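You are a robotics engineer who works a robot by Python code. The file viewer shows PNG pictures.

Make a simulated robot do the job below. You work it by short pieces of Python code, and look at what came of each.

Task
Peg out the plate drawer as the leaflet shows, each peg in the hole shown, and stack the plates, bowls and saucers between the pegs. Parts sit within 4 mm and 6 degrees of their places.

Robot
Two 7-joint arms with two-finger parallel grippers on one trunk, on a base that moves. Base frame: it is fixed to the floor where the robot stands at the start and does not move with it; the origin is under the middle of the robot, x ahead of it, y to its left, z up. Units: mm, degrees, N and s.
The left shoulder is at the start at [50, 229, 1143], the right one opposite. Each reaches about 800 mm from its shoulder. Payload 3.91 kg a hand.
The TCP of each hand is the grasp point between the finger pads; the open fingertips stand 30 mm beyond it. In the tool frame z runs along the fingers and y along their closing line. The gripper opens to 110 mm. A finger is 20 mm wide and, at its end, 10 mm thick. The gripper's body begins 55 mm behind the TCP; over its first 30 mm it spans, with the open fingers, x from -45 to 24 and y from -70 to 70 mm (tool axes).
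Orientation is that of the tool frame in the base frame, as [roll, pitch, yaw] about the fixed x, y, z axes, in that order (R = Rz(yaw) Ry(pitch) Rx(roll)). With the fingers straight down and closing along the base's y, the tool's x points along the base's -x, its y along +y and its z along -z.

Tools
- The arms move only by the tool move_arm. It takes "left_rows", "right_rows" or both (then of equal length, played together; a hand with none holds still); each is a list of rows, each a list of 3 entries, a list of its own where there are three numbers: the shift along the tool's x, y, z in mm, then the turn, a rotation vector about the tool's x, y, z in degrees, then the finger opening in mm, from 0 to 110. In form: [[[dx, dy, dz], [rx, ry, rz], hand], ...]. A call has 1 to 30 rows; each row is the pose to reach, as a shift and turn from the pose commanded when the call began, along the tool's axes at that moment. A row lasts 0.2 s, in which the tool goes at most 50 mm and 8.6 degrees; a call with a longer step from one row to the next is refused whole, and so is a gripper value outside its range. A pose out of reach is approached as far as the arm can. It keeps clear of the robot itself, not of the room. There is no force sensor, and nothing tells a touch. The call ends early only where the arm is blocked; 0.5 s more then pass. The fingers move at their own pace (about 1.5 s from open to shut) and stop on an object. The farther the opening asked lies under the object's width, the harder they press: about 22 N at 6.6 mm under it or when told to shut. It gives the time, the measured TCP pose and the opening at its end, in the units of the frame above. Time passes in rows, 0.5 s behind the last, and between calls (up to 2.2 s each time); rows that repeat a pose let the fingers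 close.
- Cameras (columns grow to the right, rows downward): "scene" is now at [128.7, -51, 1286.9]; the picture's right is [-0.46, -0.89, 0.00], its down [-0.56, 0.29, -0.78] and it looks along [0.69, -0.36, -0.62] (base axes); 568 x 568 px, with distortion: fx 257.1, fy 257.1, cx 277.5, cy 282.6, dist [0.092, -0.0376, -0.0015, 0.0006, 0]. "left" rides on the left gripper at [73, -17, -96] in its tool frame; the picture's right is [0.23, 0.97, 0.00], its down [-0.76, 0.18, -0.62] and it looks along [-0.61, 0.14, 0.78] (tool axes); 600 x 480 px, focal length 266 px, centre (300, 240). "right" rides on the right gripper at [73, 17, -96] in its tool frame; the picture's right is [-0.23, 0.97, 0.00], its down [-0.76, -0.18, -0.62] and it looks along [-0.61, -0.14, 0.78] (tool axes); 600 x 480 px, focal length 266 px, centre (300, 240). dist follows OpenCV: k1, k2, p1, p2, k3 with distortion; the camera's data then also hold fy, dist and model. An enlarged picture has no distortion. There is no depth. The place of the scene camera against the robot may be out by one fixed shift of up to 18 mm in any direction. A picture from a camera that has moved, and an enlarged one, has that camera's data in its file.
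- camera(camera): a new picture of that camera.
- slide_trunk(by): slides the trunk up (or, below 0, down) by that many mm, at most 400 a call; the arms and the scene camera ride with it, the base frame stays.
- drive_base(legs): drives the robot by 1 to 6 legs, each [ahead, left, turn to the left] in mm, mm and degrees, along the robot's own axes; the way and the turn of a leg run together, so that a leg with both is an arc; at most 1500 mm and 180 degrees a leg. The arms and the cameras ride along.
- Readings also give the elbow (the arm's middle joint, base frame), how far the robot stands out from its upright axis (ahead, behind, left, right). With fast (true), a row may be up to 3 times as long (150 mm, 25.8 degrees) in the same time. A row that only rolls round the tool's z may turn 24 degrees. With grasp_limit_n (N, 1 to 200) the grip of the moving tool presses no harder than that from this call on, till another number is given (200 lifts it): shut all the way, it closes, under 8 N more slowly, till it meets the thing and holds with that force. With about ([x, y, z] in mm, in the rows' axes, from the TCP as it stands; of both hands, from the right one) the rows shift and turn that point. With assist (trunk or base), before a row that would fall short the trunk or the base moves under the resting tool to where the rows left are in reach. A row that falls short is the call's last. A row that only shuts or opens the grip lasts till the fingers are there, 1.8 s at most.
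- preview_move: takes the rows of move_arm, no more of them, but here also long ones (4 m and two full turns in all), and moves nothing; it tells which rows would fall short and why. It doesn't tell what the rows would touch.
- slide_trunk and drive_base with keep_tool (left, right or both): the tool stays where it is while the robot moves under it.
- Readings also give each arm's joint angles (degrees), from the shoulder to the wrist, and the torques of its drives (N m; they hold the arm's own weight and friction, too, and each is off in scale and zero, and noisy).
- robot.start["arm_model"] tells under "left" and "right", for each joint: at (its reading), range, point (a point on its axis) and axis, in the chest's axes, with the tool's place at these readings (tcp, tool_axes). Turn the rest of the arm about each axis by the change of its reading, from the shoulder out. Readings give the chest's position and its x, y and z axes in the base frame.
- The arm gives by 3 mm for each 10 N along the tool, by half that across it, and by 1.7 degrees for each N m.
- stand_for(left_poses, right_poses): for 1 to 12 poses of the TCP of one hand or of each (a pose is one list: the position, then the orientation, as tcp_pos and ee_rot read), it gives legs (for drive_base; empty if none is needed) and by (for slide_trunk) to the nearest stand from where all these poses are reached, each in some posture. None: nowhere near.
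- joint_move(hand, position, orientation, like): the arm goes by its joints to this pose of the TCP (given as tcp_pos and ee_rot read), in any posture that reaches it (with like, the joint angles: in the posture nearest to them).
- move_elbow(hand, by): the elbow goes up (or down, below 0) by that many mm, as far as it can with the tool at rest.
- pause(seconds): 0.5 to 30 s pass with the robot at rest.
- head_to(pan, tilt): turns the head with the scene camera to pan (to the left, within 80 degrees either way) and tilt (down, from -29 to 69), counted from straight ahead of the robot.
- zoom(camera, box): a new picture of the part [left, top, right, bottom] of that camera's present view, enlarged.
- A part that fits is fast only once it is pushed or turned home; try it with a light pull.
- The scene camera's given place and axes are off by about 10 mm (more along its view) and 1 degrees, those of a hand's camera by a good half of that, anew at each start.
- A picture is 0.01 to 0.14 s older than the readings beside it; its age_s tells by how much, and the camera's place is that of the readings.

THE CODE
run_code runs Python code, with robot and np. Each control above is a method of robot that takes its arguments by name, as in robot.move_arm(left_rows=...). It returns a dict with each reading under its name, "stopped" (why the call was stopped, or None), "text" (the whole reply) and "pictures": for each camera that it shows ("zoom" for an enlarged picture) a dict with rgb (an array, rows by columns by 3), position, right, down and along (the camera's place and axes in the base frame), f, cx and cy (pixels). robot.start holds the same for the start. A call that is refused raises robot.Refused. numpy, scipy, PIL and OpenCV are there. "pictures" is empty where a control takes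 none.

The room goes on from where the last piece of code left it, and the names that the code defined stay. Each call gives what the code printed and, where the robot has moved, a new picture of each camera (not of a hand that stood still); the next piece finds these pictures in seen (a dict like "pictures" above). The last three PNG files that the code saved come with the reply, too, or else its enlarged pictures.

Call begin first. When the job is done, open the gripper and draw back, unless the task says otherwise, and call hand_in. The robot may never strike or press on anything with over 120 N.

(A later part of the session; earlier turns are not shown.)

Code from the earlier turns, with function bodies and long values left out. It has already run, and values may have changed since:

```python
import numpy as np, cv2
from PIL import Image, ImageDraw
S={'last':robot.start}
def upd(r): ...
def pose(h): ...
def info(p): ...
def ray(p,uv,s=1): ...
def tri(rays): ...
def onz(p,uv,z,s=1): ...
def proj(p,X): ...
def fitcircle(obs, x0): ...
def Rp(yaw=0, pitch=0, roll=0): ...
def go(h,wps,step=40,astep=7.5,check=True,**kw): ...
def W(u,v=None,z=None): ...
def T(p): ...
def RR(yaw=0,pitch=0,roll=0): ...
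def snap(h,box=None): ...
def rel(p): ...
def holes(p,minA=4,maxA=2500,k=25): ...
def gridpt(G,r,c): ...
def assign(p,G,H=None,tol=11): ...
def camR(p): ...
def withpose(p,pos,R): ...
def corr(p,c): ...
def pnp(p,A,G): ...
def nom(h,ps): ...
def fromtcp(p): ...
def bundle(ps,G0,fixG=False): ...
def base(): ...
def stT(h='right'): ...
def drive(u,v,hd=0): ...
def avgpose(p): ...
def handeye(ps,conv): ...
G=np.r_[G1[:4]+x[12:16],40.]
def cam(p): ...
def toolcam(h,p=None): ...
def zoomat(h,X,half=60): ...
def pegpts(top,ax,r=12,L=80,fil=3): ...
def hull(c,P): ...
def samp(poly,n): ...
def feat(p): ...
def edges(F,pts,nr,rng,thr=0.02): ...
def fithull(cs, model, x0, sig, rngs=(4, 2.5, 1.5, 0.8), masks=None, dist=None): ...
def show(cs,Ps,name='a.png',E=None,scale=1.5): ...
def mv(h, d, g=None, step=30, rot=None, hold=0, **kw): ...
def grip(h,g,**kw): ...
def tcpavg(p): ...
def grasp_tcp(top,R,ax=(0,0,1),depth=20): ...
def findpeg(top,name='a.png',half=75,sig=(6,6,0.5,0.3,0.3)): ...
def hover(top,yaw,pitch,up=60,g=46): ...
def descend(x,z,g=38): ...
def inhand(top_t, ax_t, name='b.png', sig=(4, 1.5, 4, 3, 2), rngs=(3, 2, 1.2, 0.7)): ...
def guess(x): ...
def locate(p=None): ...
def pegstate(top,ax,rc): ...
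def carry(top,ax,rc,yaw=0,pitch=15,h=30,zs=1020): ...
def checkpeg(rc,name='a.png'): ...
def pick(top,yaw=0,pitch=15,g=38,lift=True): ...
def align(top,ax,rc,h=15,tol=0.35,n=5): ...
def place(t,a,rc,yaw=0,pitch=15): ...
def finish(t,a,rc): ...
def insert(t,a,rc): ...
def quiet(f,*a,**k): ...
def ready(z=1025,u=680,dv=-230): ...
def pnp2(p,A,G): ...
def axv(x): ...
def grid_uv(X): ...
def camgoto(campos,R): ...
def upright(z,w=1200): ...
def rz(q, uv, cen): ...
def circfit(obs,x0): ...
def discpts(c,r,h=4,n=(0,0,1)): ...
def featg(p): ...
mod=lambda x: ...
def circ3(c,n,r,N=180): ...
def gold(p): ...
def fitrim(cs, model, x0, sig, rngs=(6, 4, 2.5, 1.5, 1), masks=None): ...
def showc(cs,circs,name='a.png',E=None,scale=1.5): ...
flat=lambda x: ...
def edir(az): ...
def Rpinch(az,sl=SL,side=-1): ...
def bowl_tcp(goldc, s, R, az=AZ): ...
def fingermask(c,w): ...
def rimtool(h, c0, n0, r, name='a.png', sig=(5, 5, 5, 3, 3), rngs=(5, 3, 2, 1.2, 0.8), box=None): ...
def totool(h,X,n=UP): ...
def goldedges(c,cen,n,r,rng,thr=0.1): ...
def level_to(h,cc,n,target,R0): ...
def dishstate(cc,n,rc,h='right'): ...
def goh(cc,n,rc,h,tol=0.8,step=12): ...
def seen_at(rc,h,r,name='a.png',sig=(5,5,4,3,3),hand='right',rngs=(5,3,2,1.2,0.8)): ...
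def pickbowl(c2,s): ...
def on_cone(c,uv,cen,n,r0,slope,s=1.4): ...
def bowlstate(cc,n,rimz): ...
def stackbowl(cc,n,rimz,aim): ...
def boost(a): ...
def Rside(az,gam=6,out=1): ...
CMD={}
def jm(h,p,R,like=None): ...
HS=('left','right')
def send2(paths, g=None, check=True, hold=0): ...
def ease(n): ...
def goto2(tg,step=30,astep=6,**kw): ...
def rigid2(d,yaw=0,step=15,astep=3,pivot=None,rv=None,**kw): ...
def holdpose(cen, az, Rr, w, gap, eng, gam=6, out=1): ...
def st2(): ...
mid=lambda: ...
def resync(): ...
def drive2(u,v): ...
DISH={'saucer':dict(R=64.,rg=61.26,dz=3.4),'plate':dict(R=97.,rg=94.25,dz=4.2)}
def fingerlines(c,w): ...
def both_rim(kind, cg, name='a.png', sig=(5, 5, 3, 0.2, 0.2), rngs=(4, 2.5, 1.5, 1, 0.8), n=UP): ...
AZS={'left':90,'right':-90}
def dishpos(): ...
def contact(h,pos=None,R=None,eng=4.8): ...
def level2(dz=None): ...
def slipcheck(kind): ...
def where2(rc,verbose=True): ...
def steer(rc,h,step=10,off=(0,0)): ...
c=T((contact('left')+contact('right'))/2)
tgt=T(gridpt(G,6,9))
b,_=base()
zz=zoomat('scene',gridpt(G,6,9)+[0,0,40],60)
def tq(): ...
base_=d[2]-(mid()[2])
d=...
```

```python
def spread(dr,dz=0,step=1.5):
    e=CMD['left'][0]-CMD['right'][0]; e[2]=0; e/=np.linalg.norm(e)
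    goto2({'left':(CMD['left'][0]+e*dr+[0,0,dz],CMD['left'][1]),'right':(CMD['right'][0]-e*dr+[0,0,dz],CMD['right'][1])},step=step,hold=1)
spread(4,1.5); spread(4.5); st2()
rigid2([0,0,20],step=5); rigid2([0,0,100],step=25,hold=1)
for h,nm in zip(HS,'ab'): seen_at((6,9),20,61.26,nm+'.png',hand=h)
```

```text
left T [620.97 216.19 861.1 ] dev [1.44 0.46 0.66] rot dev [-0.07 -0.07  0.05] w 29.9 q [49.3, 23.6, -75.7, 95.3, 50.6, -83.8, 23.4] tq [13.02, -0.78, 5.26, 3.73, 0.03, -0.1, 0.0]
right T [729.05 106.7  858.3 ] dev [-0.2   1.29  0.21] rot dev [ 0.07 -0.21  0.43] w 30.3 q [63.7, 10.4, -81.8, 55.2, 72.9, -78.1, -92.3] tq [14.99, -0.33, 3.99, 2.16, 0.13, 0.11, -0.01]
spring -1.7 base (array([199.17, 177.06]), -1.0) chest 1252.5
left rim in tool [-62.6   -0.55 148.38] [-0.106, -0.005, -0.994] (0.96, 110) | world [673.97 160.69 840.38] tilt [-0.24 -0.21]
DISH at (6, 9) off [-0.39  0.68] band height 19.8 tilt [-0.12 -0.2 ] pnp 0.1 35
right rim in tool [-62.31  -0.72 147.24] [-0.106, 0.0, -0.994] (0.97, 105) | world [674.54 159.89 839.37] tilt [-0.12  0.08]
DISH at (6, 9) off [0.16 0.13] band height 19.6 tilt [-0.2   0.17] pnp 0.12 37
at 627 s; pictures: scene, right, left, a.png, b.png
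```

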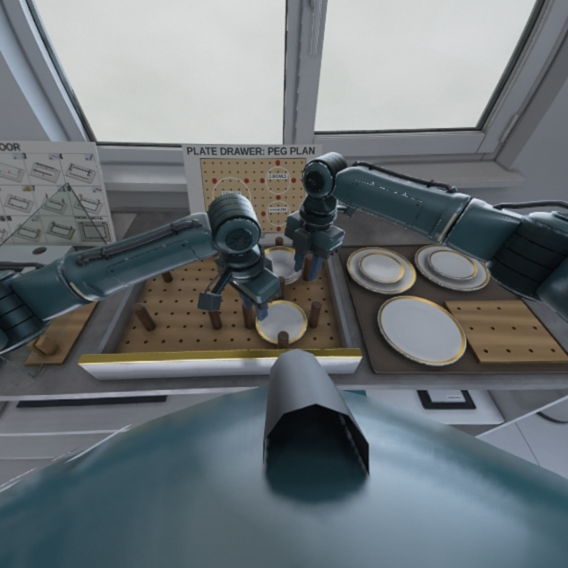

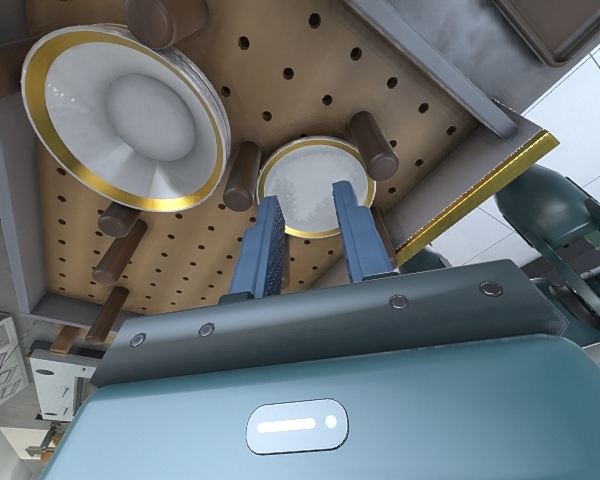

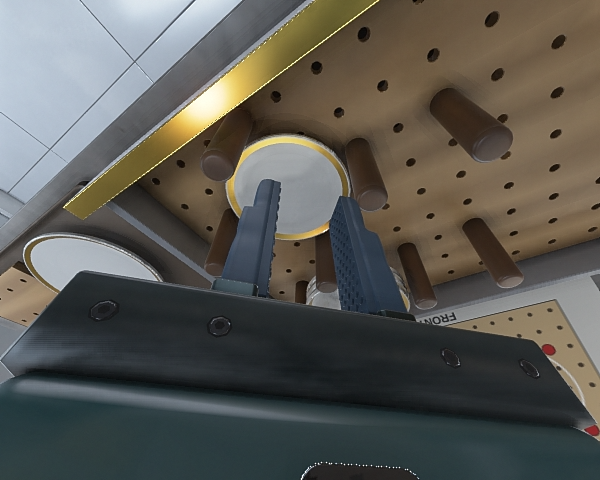

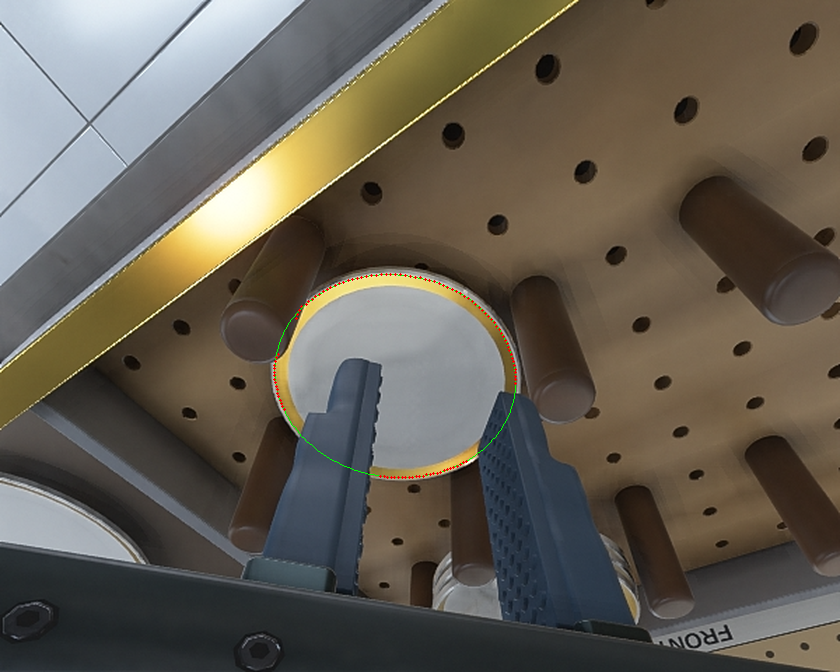

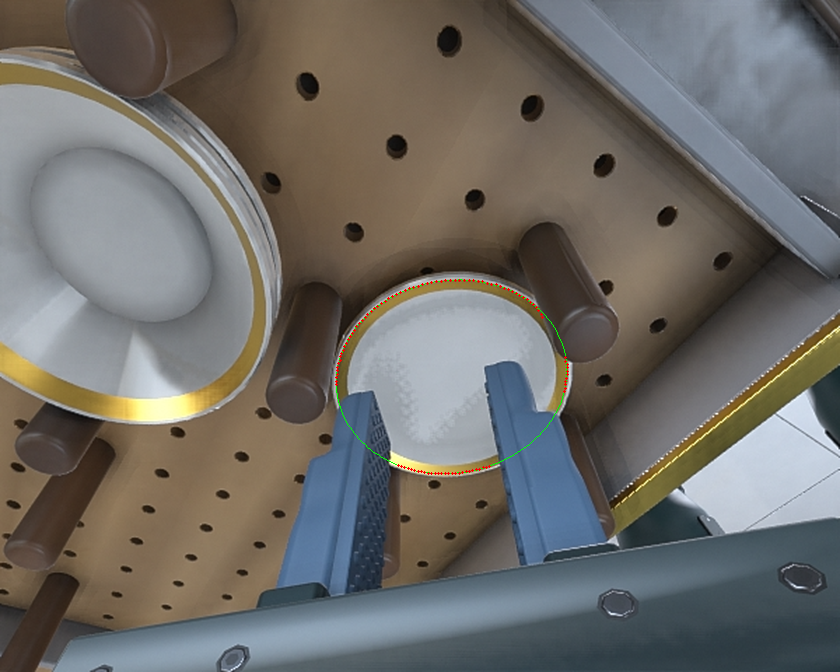

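```python
def stage(kind,c2,zg,w,eng=5.0):
    D=DISH[kind]; cg=W(c2[0],c2[1],zg); low=cg-[0,0,D['dz']]
    hp=lambda low,gap:{h:holdpose(low,AZS[h],D['R'],w,gap,eng) for h in HS}
    z0=max(mid()[2]-25-low[2],100)
    goto2(hp(low+[0,0,z0],5),g=w,step=25); goto2(hp(low+[0,0,75],5),step=25,hold=2)
    o=both_rim(kind,cg,None,sig=(5,5,3,0.2,0.2),rngs=(7,4,2.5,1.5,1,0.8))
    cw=(o['left']['world']+o['right']['world'])/2; print('dish at',T(cw)); assert np.linalg.norm(cw-cg)<7
    cg=np.r_[cw[:2],zg]; low=cg-[0,0,D['dz']]
    goto2(hp(low+[0,0,12],5),step=15,hold=1); goto2(hp(low,4.5),step=4,hold=1); st2()
    o=both_rim(kind,cg,'a.png')
    return cg,hp,low
def back_to_tray(u=195,v=-177):
    e=T(CMD['left'][0]-CMD['right'][0]); az=np.degrees(np.arctan2(e[1],e[0])); b,_=base(); m=T(mid())
    rigid2([b[0]+475-m[0],b[1]-m[1],0],yaw=90-az,step=25,astep=5); drive2(u,v)
back_to_tray()
cg,hp,low=stage('plate',(666.2,-177.6),827.2,40)
```

```text
left gap [-3.93 -3.96] eng [-72.29 -72.35] side 0.1 world [ 666.   -177.95  826.95] tilt [-0.14 -0.01] 1.0, 74
right gap [-4.18 -4.02] eng [-71.36 -71.22] side -0.4 world [ 665.59 -177.97  827.03] tilt [-0.    0.03] 1.0, 69
dish at [ 665.79 -177.96  826.99]
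left T [665.17 -66.32 847.3 ] dev [-0.62 -0.34  0.48] rot dev [-0.   -0.2   0.02] w 39.9 q [52.1, 30.5, -74.0, 84.5, 62.1, -77.4, -37.7] tq [13.87, 0.73, 5.43, 3.18, 0.02, -0.03, -0.02]
right T [ 664.69 -290.84  849.2 ] dev [-1.11 -0.91  2.38] rot dev [-0.2  -0.2   0.18] w 40.5 q [56.6, 25.9, -80.0, 81.2, 64.6, -75.6, -37.2] tq [11.6, 1.32, 4.14, 3.18, 0.06, 0.18, 0.03]
spring 0.6 base (array([ 189.63, -182.76]), -1.5) chest 1251.9
left gap [4.11 4.09] eng [4.73 4.6 ] side 0.0 world [ 665.5  -178.03  826.9 ] tilt [0.07 0.06] 1.0, 23
right gap [4.85 5.23] eng [3.77 3.91] side -0.9 world [ 664.96 -178.1   827.66] tilt [ 0.01 -0.02] 1.0, 20
at 638 s; pictures: scene, right, left, a.png
```

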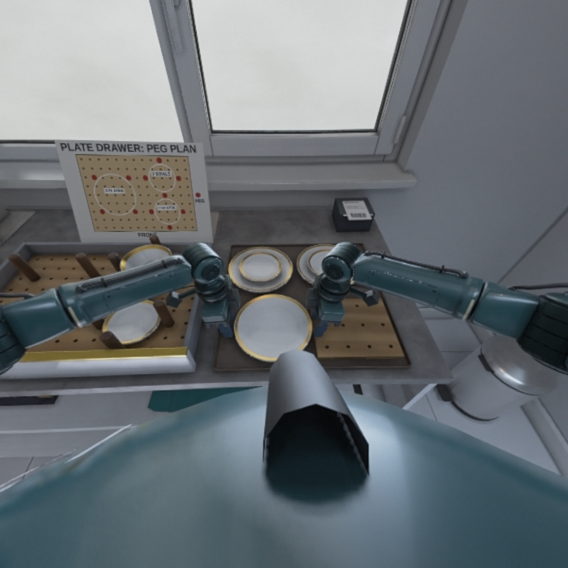

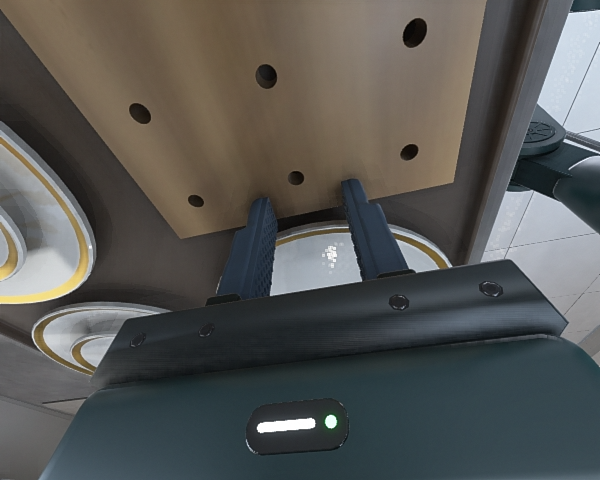

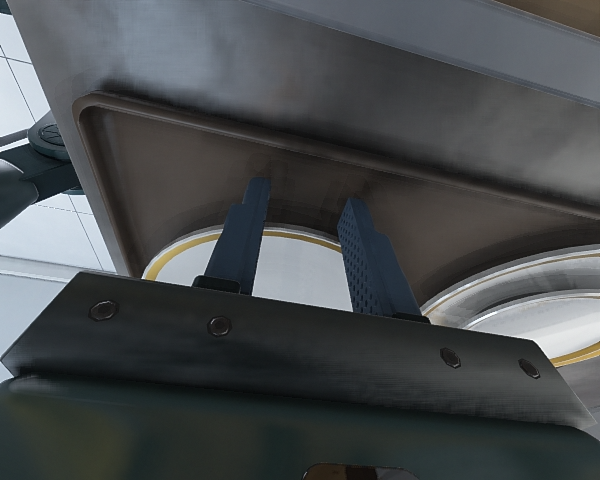

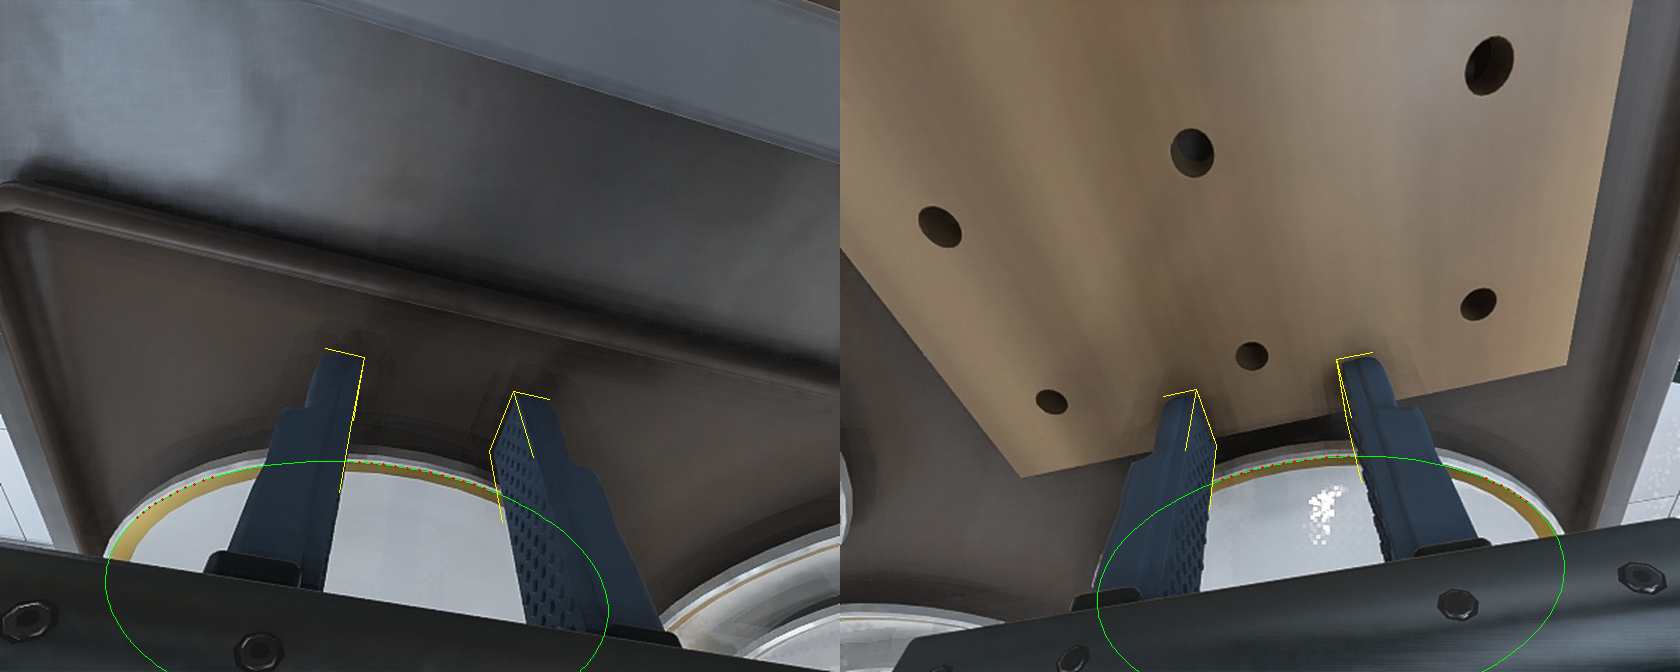

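```python
def bandrow():
    out=[]
    for h in HS:
        z=snap(h,[270,190,350,254]); g=z['rgb'].astype(float); col=g[:,270:330].mean(1)
        y=np.log(col[:,0]+25)*0.5+np.log(col[:,1]+25)*0.5-np.log(col[:,2]+25)
        dy=y[:-6]-y[6:]; k=int(np.argmax(dy[200:]))+203   # gold -> white going down: band's inner edge
        out.append(round(190+k/7.5,1))
    print('band inner row',out); return np.array(out)
def squeeze(hp,low,gap):
    goto2(hp(low,-1),step=2); goto2(hp(low,gap),step=1.5,hold=1); st2()
    r0=bandrow(); rigid2([0,0,5],step=2,hold=1); r1=bandrow(); upd(robot.pause(seconds=4)); r2=bandrow(); st2()
    return r0,r1,r2
r0,r1,r2=squeeze(hp,low,-6.5)
o=both_rim('plate',cg+[0,0,5],'a.png')
zz=zoomat('scene',cg,60); Image.fromarray(zz['rgb']).resize((900,900),Image.LANCZOS).save('b.png')
```

```text
left T [666.55 -72.07 846.5 ] dev [ 0.76  4.91 -0.32] rot dev [ 0.7 -0.   0. ] w 40.2 q [52.5, 29.1, -74.3, 83.7, 61.6, -78.3, -37.0] tq [14.89, -4.2, 6.24, 5.09, 0.65, 1.64, 0.07]
right T [ 665.3  -283.42  847.9 ] dev [-0.5  -4.49  1.08] rot dev [-0.9  -0.3  -0.43] w 40.4 q [56.8, 24.4, -80.2, 80.5, 63.8, -76.4, -35.7] tq [11.29, -3.67, 4.82, 6.72, 0.96, 2.19, -0.14]
spring 9.4 base (array([ 189.63, -182.76]), -1.5) chest 1251.9
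band inner row [233.3, 227.7]
band inner row [233.5, 227.6]
band inner row [233.5, 227.6]
left T [667.06 -72.02 851.3 ] dev [ 1.27  4.97 -0.52] rot dev [ 0.8  -0.2   0.12] w 40.2 q [52.7, 29.4, -74.2, 84.5, 61.5, -78.8, -36.4] tq [15.2, -4.27, 6.56, 5.9, 1.14, 1.37, -0.02]
right T [ 666.61 -282.27  851.2 ] dev [ 0.82 -3.34 -0.62] rot dev [-1.   -0.3  -0.13] w 40.7 q [58.2, 24.6, -81.5, 80.9, 65.0, -76.2, -35.3] tq [13.07, -3.57, 5.6, 6.27, 0.91, 2.09, -0.1]
spring 8.3 base (array([ 189.63, -182.76]), -1.5) chest 1250.8
left gap [-2.03 -1.99] eng [4.69 4.56] side -0.1 world [ 667.06 -177.36  831.32] tilt [0.03 0.08] 1.0, 25
right gap [-2.32 -2.46] eng [4.72 4.92] side 0.3 world [ 666.62 -178.58  831.79] tilt [ 0.06 -0.03] 1.0, 23
at 645 s; pictures: scene, right, left, a.png, b.png
```

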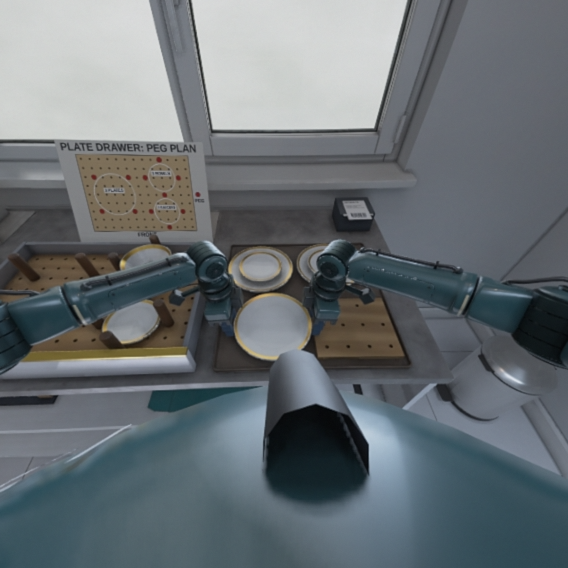

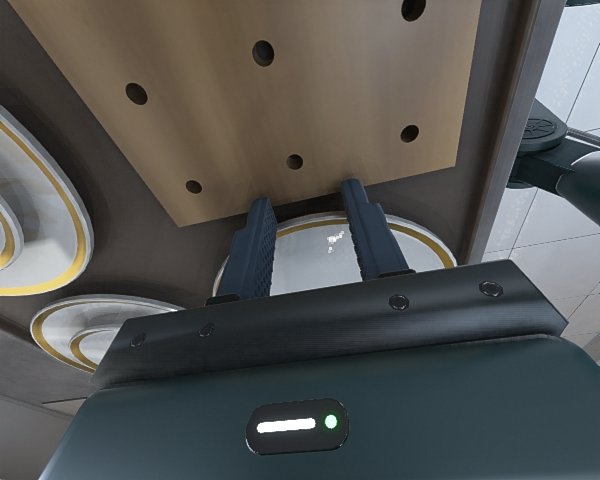

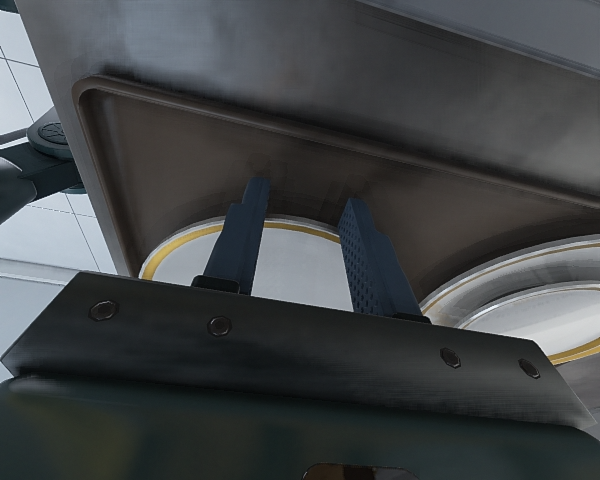

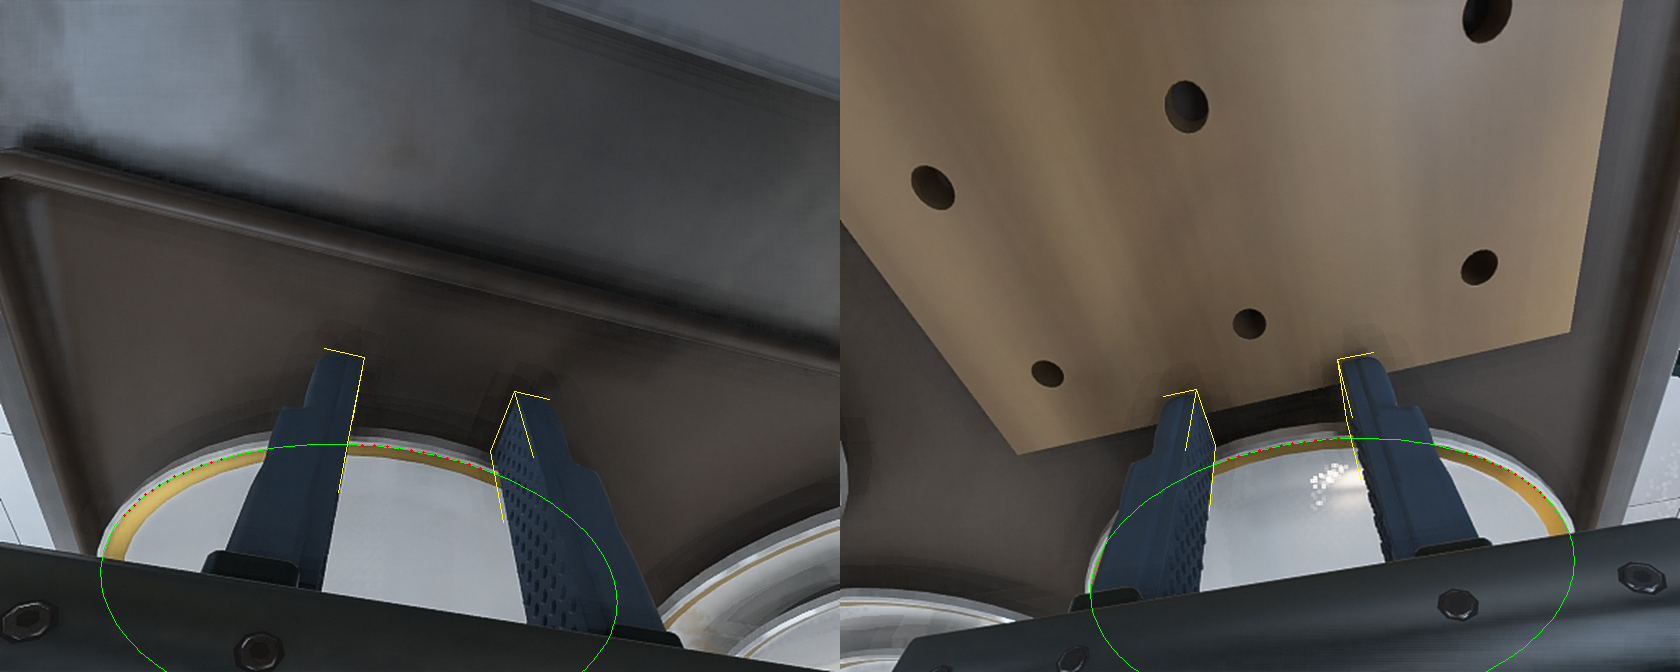

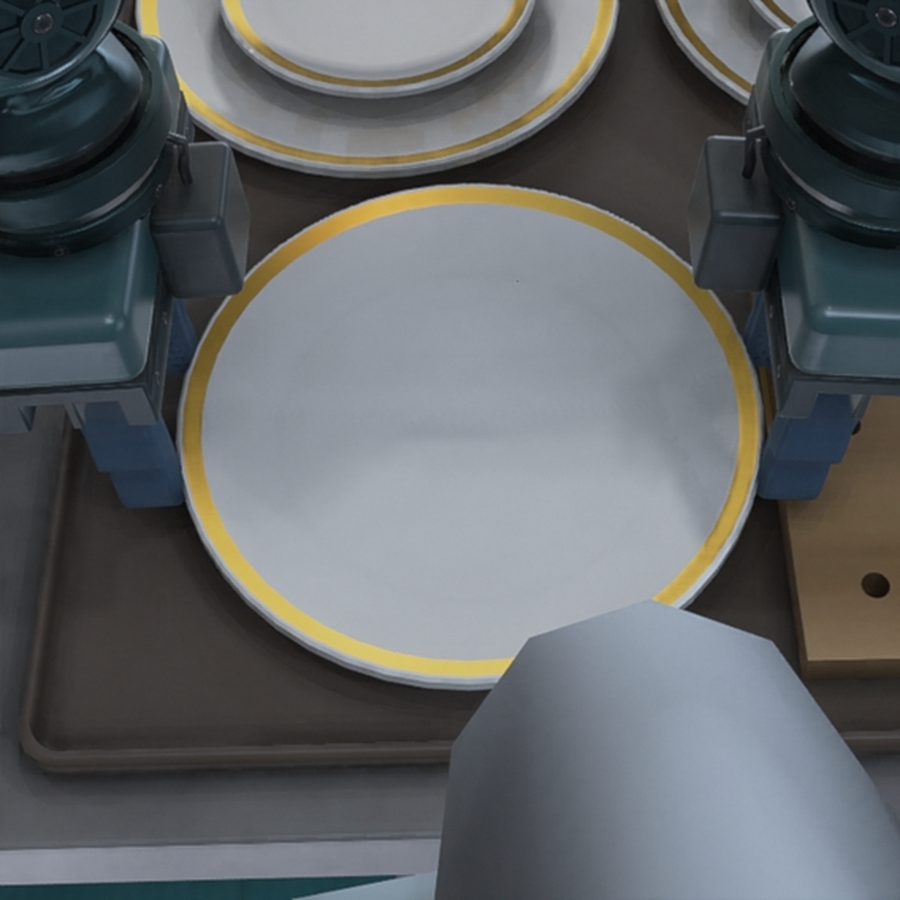

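```python
r=S['last']; b,_=base()
for h in HS: 
    p,R=pose(h); print(h,'elbow rel',T(r[h+'_elbow'])-[b[0],b[1],0],'wrist rel',T(p-R.apply([0,0,190]))-[b[0],b[1],0])
print(r['stands out'],r['trunk travel left (down, up)'])
zz=snap('scene'); 
upd(robot.head_to(pan=45,tilt=30))
```

```text
left elbow rel [ 286.96  357.37 1086.8 ] wrist rel [ 476.74  127.96 1040.52]
right elbow rel [ 295.59 -344.99 1099.3 ] wrist rel [ 475.96 -116.07 1040.47]
[532.0, 295.0, 434.0, 406.0] [-472.0, 31.0]
at 647 s; pictures: scene
```

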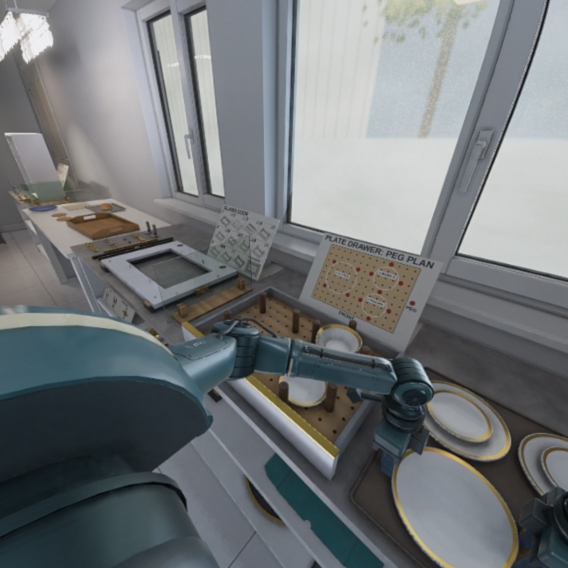

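```python
upd(robot.head_to(pan=0,tilt=45))
rigid2([0,0,-5],step=2,hold=1); goto2(hp(low,-1),step=1.5); goto2(hp(low,4.5),step=2,hold=1)
rigid2([0,0,20],step=5); rigid2([0,0,100],step=25)
def elb():
    b,_=base()
    for h in HS: print(h,'elbow',T(S['last'][h+'_elbow']),'q',S['last'][h+'_joint angles'])
elb()
r=upd(robot.move_elbow(hand='left',by=80)); print(r['stopped']); elb(); st2()
rigid2([45,70,0],step=25); elb()
rigid2([-45,-70,0],step=25); rigid2([0,0,-80],step=20); elb(); st2()
```

```text
left elbow [ 491.69  196.32 1129.5 ] q [61.5, 34.0, -68.9, 96.3, 70.2, -91.0, -31.7]
right elbow [ 495.37 -554.44 1144.7 ] q [66.2, 29.6, -74.9, 93.0, 72.5, -88.6, -31.6]
None
left elbow [ 512.69  206.88 1214.7 ] q [82.8, 36.1, -97.4, 96.3, 85.6, -73.7, -27.9]
right elbow [ 494.36 -555.9  1146.7 ] q [67.2, 29.9, -75.8, 93.2, 73.3, -88.1, -31.3]
left T [665.06 -66.98 966.9 ] dev [-0.73 -1.    0.08] rot dev [-0.   -0.2   0.02] w 40.0 q [82.8, 36.1, -97.4, 96.3, 85.6, -73.7, -27.9] tq [14.83, -0.13, 6.93, 1.04, -0.01, -0.15, -0.1]
right T [ 663.88 -289.94  969.2 ] dev [-1.91 -0.01  2.38] rot dev [-0.1  -0.2   0.18] w 40.4 q [67.2, 29.9, -75.8, 93.2, 73.3, -88.1, -31.3] tq [12.25, 1.15, 4.69, 1.91, 0.05, 0.26, 0.0]
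spring -1.0 base (array([ 189.63, -182.76]), -1.5) chest 1250.3
left elbow [ 495.87  231.48 1211.8 ] q [82.0, 41.2, -95.1, 86.6, 88.8, -74.8, -43.4]
right elbow [ 523.53 -476.76 1151.6 ] q [70.0, 14.1, -76.2, 74.2, 72.1, -87.8, -34.4]
left elbow [ 509.74  195.9  1175.8 ] q [74.3, 33.3, -100.0, 89.4, 79.4, -66.2, -30.2]
right elbow [ 480.39 -544.77 1115.2 ] q [60.2, 27.7, -79.6, 86.2, 67.3, -79.3, -34.8]
left T [665.38 -65.31 886.3 ] dev [-0.42  0.67 -0.52] rot dev [-0.1  -0.2   0.12] w 40.0 q [74.3, 33.3, -100.0, 89.4, 79.4, -66.2, -30.2] tq [14.38, 0.14, 5.99, 1.23, 0.02, -0.05, -0.04]
right T [ 664.38 -290.52  887.3 ] dev [-1.42 -0.59  0.48] rot dev [-0.2  -0.2   0.38] w 40.4 q [60.2, 27.7, -79.6, 86.2, 67.3, -79.3, -34.8] tq [12.48, 1.28, 4.38, 3.16, 0.02, 0.24, 0.03]
spring 1.3 base (array([ 189.63, -182.76]), -1.5) chest 1252.5
at 659 s; pictures: scene, right, left
```

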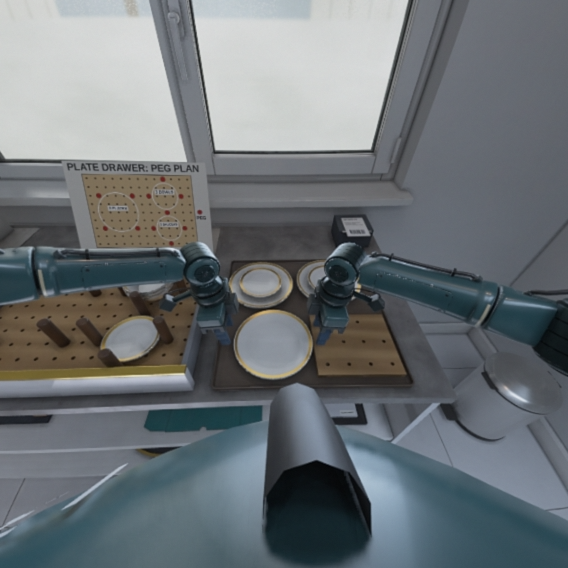

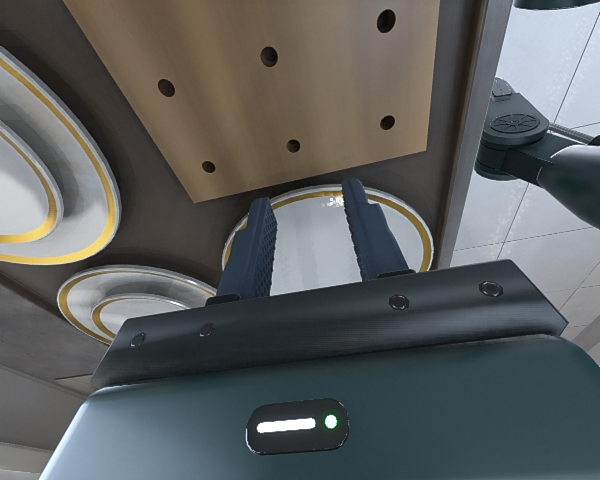

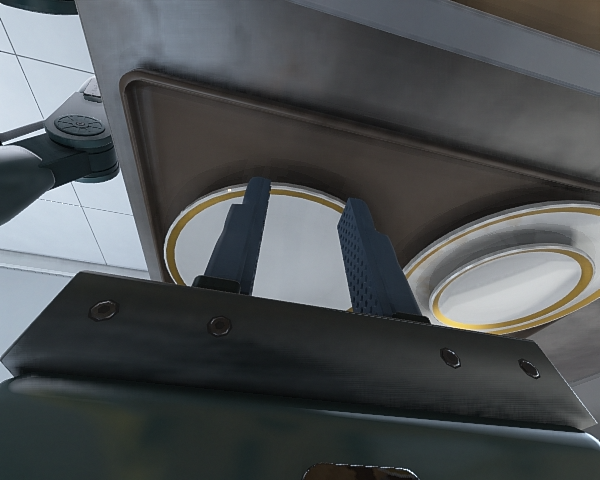

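```python
r=upd(robot.move_elbow(hand='left',by=50)); elb()
cg,hp,low=stage('plate',(666.2,-177.8),827.2,40)
r0,r1,r2=squeeze(hp,low,-6.8)
assert np.abs(r2-r0).max()<1
rigid2([0,0,115],step=15,hold=1); r3=bandrow(); assert np.abs(r3-r0).max()<1
rigid2([50,0,0],step=15,hold=1); r3=bandrow(); st2(); elb()
```

```text
left elbow [ 529.06  176.07 1225.2 ] q [86.1, 29.7, -117.7, 89.3, 89.8, -54.9, -29.0]
right elbow [ 480.79 -543.7  1115.1 ] q [60.1, 27.6, -79.6, 85.9, 67.3, -79.2, -34.9]
left gap [-3.16 -3.42] eng [-71.66 -71.71] side 0.6 world [ 667.56 -177.93  827.95] tilt [-0.06  0.01] 1.0, 72
right gap [-3.75 -3.06] eng [-70.14 -69.94] side -1.6 world [ 665.92 -178.45  827.61] tilt [0.03 0.1 ] 1.0, 67
dish at [ 666.74 -178.19  827.78]
left T [666.57 -66.09 848.2 ] dev [-0.18  0.12  1.38] rot dev [-0.2  -0.1   0.01] w 40.0 q [81.3, 27.7, -118.0, 84.5, 87.8, -52.2, -30.2] tq [14.65, 0.32, 5.19, 1.12, -0.03, -0.02, 0.02]
right T [ 665.56 -289.94  847.9 ] dev [-1.18  0.23  1.08] rot dev [ 0.   -0.3   0.17] w 40.3 q [57.3, 25.9, -80.9, 81.2, 65.2, -75.2, -36.9] tq [11.5, 0.92, 4.0, 3.28, 0.1, 0.18, -0.01]
spring -0.1 base (array([ 189.63, -182.76]), -1.5) chest 1251.9
left gap [3.09 3.05] eng [4.04 3.97] side 0.1 world [ 665.68 -177.44  827.74] tilt [ 0.04 -0.06] 1.0, 25
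right gap [3.77 4.32] eng [4.44 4.66] side -1.3 world [ 665.85 -179.3   827.79] tilt [0.05 0.1 ] 1.0, 21
left T [666.66 -73.4  846.4 ] dev [-0.09  4.11 -0.42] rot dev [ 0.6  -0.2   0.02] w 40.2 q [81.7, 25.9, -119.1, 83.5, 88.4, -52.1, -29.4] tq [15.78, -4.9, 7.94, 2.66, 0.69, 1.68, 0.08]
right T [ 666.38 -283.18  847.  ] dev [-0.37 -4.32  0.18] rot dev [-1.   -0.2  -0.32] w 40.4 q [57.3, 24.4, -81.1, 80.1, 64.4, -75.8, -35.8] tq [11.18, -4.91, 4.43, 5.67, 0.83, 2.78, -0.15]
spring 8.4 base (array([ 189.63, -182.76]), -1.5) chest 1252.4
band inner row [233.5, 228.1]
band inner row [233.5, 228.0]
band inner row [233.5, 228.0]
left T [668.15 -72.83 849.5 ] dev [ 1.41  4.69 -2.32] rot dev [ 0.8 -0.   0. ] w 40.2 q [82.1, 26.0, -119.0, 84.0, 88.3, -52.6, -29.0] tq [16.78, -4.85, 9.65, 2.54, 0.83, 1.95, -0.01]
right T [ 667.97 -282.26  849.4 ] dev [ 1.23 -3.4  -2.42] rot dev [-1.2  -0.1  -0.41] w 40.7 q [57.6, 24.5, -81.1, 80.6, 64.5, -76.4, -35.3] tq [12.61, -4.7, 5.72, 7.18, 1.08, 2.41, -0.18]
spring 8.1 base (array([ 189.63, -182.76]), -1.5) chest 1253.6
band inner row [233.3, 227.9]
band inner row [233.3, 227.9]
left T [715.77 -71.63 965.  ] dev [-0.97  5.88 -1.82] rot dev [1.  0.  0.1] w 40.2 q [90.3, 27.2, -110.0, 80.8, 96.8, -66.3, -36.7] tq [17.97, -4.81, 10.32, 1.66, 1.27, 1.82, -0.08]
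right T [ 716.57 -283.17  963.3 ] dev [-0.17 -4.31 -3.52] rot dev [-1.2  -0.1  -0.41] w 40.7 q [67.9, 22.0, -74.7, 76.7, 71.6, -87.7, -39.3] tq [15.29, -5.33, 5.99, 6.44, 1.37, 2.43, -0.14]
spring 10.2 base (array([ 189.63, -182.76]), -1.5) chest 1259.9
left elbow [ 538.07  162.02 1257.3 ] q [90.3, 27.2, -110.0, 80.8, 96.8, -66.3, -36.7]
right elbow [ 507.23 -516.03 1154.5 ] q [67.9, 22.0, -74.7, 76.7, 71.6, -87.7, -39.3]
at 676 s; pictures: scene, right, left, a.png
```

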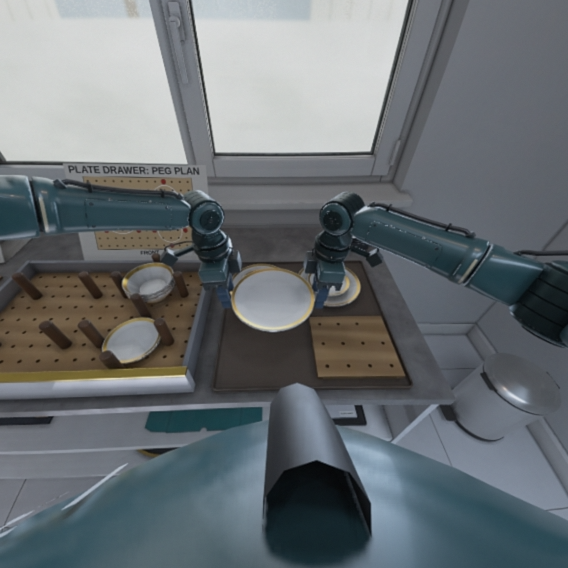

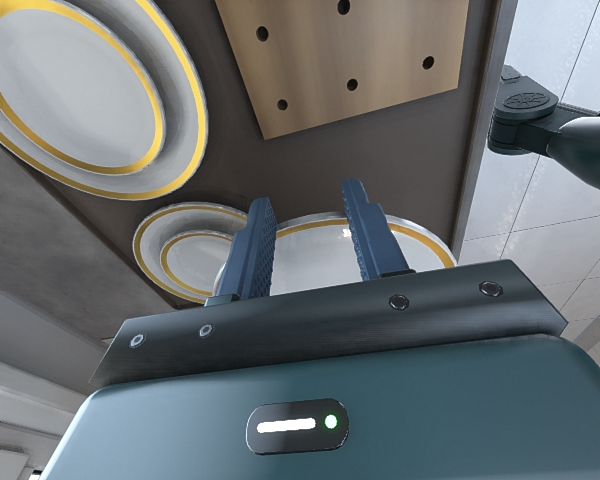

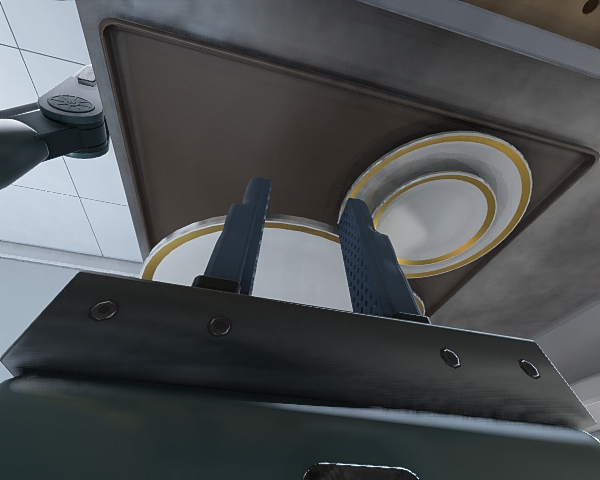

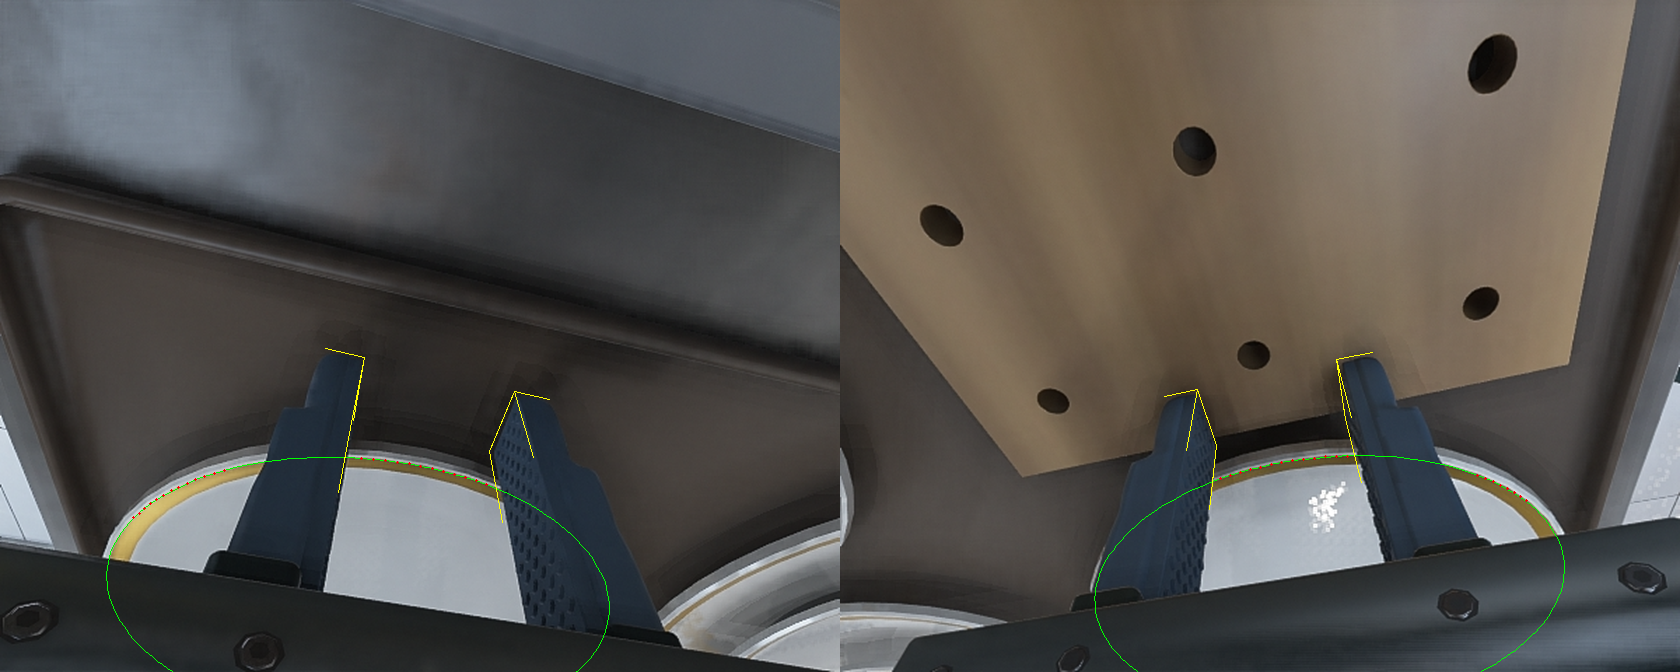

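```python
def bring(rc,umax=215,hh=118):
    c=T((contact('left')+contact('right'))/2); tgt=T(gridpt(G,*rc)); b,_=base()
    drive2(min(umax,b[0]+tgt[0]-c[0]),b[1]+tgt[1]-c[1]-3); bandrow()
    steer(rc,hh); where2(rc); st2(); elb()
bring((4,3))
zz=zoomat('scene',gridpt(G,4,3)+[0,0,80],110); Image.fromarray(zz['rgb']).resize((900,900),Image.LANCZOS).save('b.png')
```

```text
band inner row [233.3, 227.9]
centre off [-9.43  3.45] grip height 121.1 L-R 1.4 span 186.1 [(0.09, 21), (0.11, 31)]
centre off [0.58 0.28] grip height 118.2 L-R 0.5 span 186.2 [(0.1, 23), (0.1, 30)]
left T [752.57 506.84 962.2 ] dev [ 0.88  5.62 -0.86] rot dev [ 0.9 -0.   0.3] w 40.2 q [89.3, 25.6, -109.4, 77.4, 97.2, -66.5, -38.4] tq [17.85, -5.46, 9.65, 1.81, 1.25, 1.83, -0.05]
right T [752.15 297.85 961.3 ] dev [ 1.53 -2.02 -3.14] rot dev [-1.1   0.01 -0.2 ] w 40.7 q [68.1, 21.1, -74.5, 73.6, 71.6, -87.2, -41.4] tq [14.66, -4.5, 5.96, 6.12, 1.37, 2.26, -0.08]
spring 7.6 base (array([219.01, 400.31]), -1.4000000000000021) chest 1259.9
left elbow [ 563.56  735.8  1250.9 ] q [89.3, 25.6, -109.4, 77.4, 97.2, -66.5, -38.4]
right elbow [ 536.79   73.48 1154.8 ] q [68.1, 21.1, -74.5, 73.6, 71.6, -87.2, -41.4]
at 683 s; pictures: scene, right, left, b.png
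```

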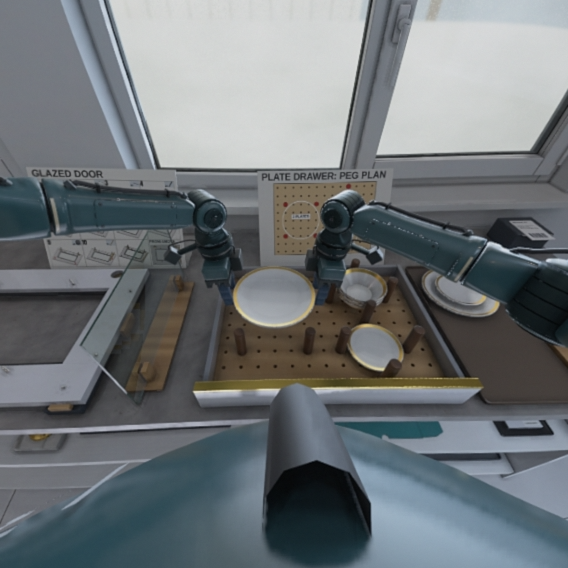

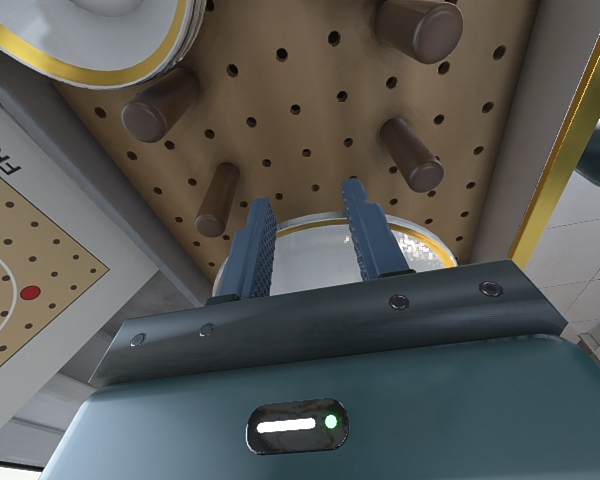

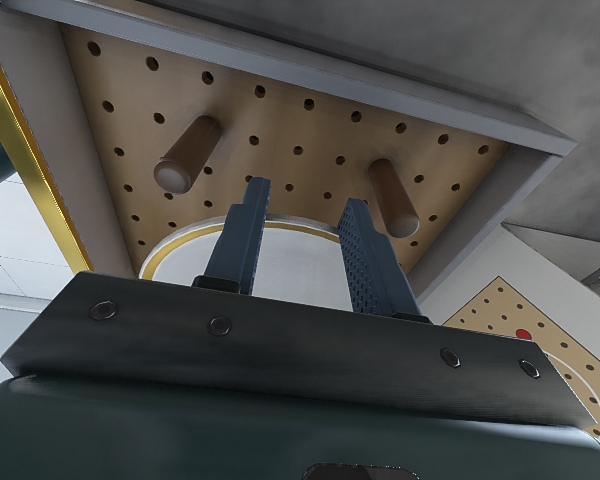

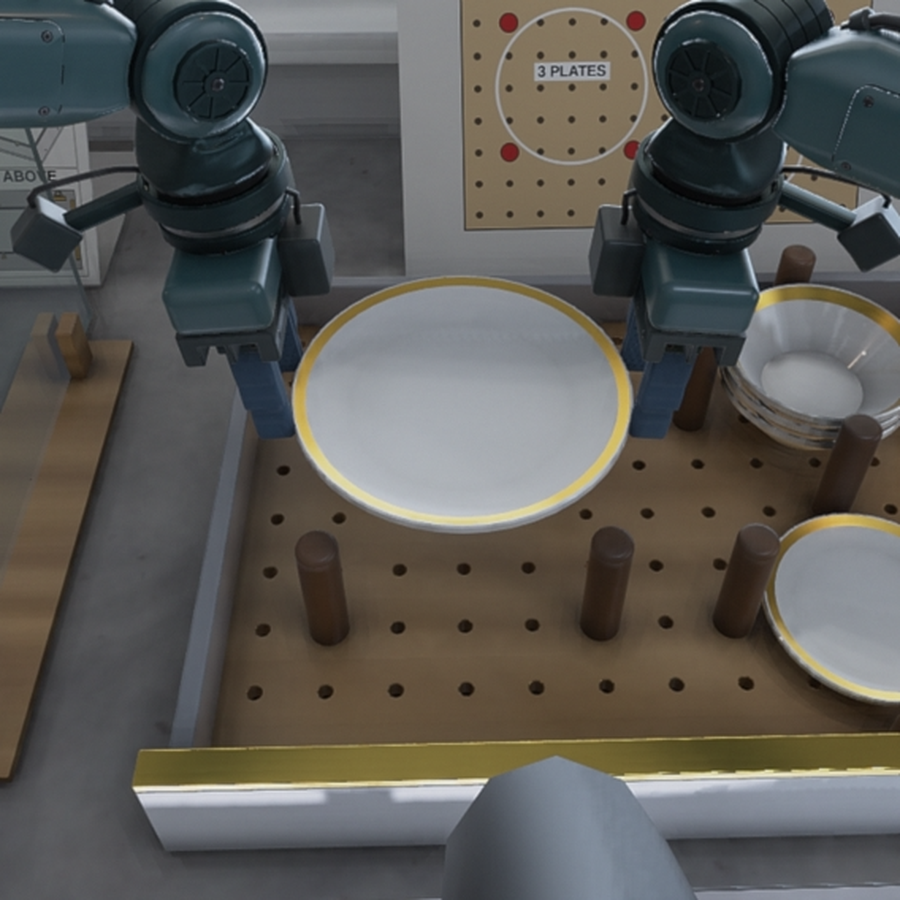

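```python
def lower(rc,hexp):
    for hh in (93,60,hexp+8,hexp+3.5):
        if hh>=hexp+3.5: steer(rc,hh,step=10 if hh>hexp+5 else 3)
    d,dz=where2(rc)
    if np.hypot(*d[:2])>1.2 or abs(dz)>1.8: steer(rc,hexp+3.5); d,dz=where2(rc)
    b0=d[2]-mid()[2]
    for i in range(7):
        rigid2([0,0,-1.5],hold=1); d,dz=where2(rc); lag=d[2]-mid()[2]-b0; print('lag %.1f'%lag,tq())
        if lag>1.5 and d[2]<hexp+2.5: return d
    raise RuntimeError('no touchdown seen')
d=lower((4,3),20); st2(); elb(); bandrow()
```

```text
centre off [0.57 0.27] grip height 118.2 L-R 0.5 span 186.2 [(0.1, 23), (0.1, 31)]
centre off [-0.88  0.08] grip height 93.0 L-R 1.2 span 186.1 [(0.1, 19), (0.11, 25)]
centre off [ 0.9  -0.86] grip height 60.4 L-R -2.0 span 186.0 [(0.13, 16), (0.12, 19)]
centre off [-0.45  0.39] grip height 27.3 L-R -0.2 span 186.2 [(0.11, 7), (0.14, 16)]
centre off [ 0.37 -0.51] grip height 23.5 L-R -0.6 span 186.2 [(0.17, 7), (0.16, 16)]
centre off [0.26 0.2 ] grip height 21.8 L-R 0.1 span 186.2 [(0.05, 7), (0.1, 15)]
lag -0.2 [18.3, 14.5]
centre off [ 0.25 -0.16] grip height 20.4 L-R 0.5 span 186.2 [(0.07, 6), (0.12, 16)]
lag -0.1 [17.9, 14.7]
centre off [0.   0.24] grip height 19.7 L-R -0.3 span 186.3 [(0.09, 6), (0.13, 16)]
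lag 0.7 [17.5, 13.9]
centre off [-0.07  0.25] grip height 19.4 L-R -0.5 span 186.2 [(0.09, 6), (0.12, 16)]
lag 2.0 [16.5, 13.4]
left T [751.11 508.17 863.4 ] dev [-0.45  6.83  0.36] rot dev [ 0.8  -0.1   0.41] w 40.3 q [78.6, 21.0, -111.5, 67.2, 93.5, -58.3, -42.0] tq [16.48, -5.32, 8.46, 3.28, 1.09, 1.76, -0.01]
right T [752.56 296.2  864.6 ] dev [ 2.08 -3.79  0.91] rot dev [-1.1  -0.09 -0.  ] w 40.8 q [60.3, 17.1, -76.9, 63.0, 66.6, -77.0, -46.9] tq [13.44, -4.64, 4.86, 7.0, 1.2, 2.15, -0.06]
spring 10.6 base (array([219.01, 400.31]), -1.4000000000000021) chest 1257.8
left elbow [ 566.86  715.56 1193.2 ] q [78.6, 21.0, -111.5, 67.2, 93.5, -58.3, -42.0]
right elbow [ 524.52   91.23 1113.3 ] q [60.3, 17.1, -76.9, 63.0, 66.6, -77.0, -46.9]
band inner row [233.3, 227.9]
at 690 s; pictures: scene, right, left, 1298_zoom.png, 1299_zoom.png
```

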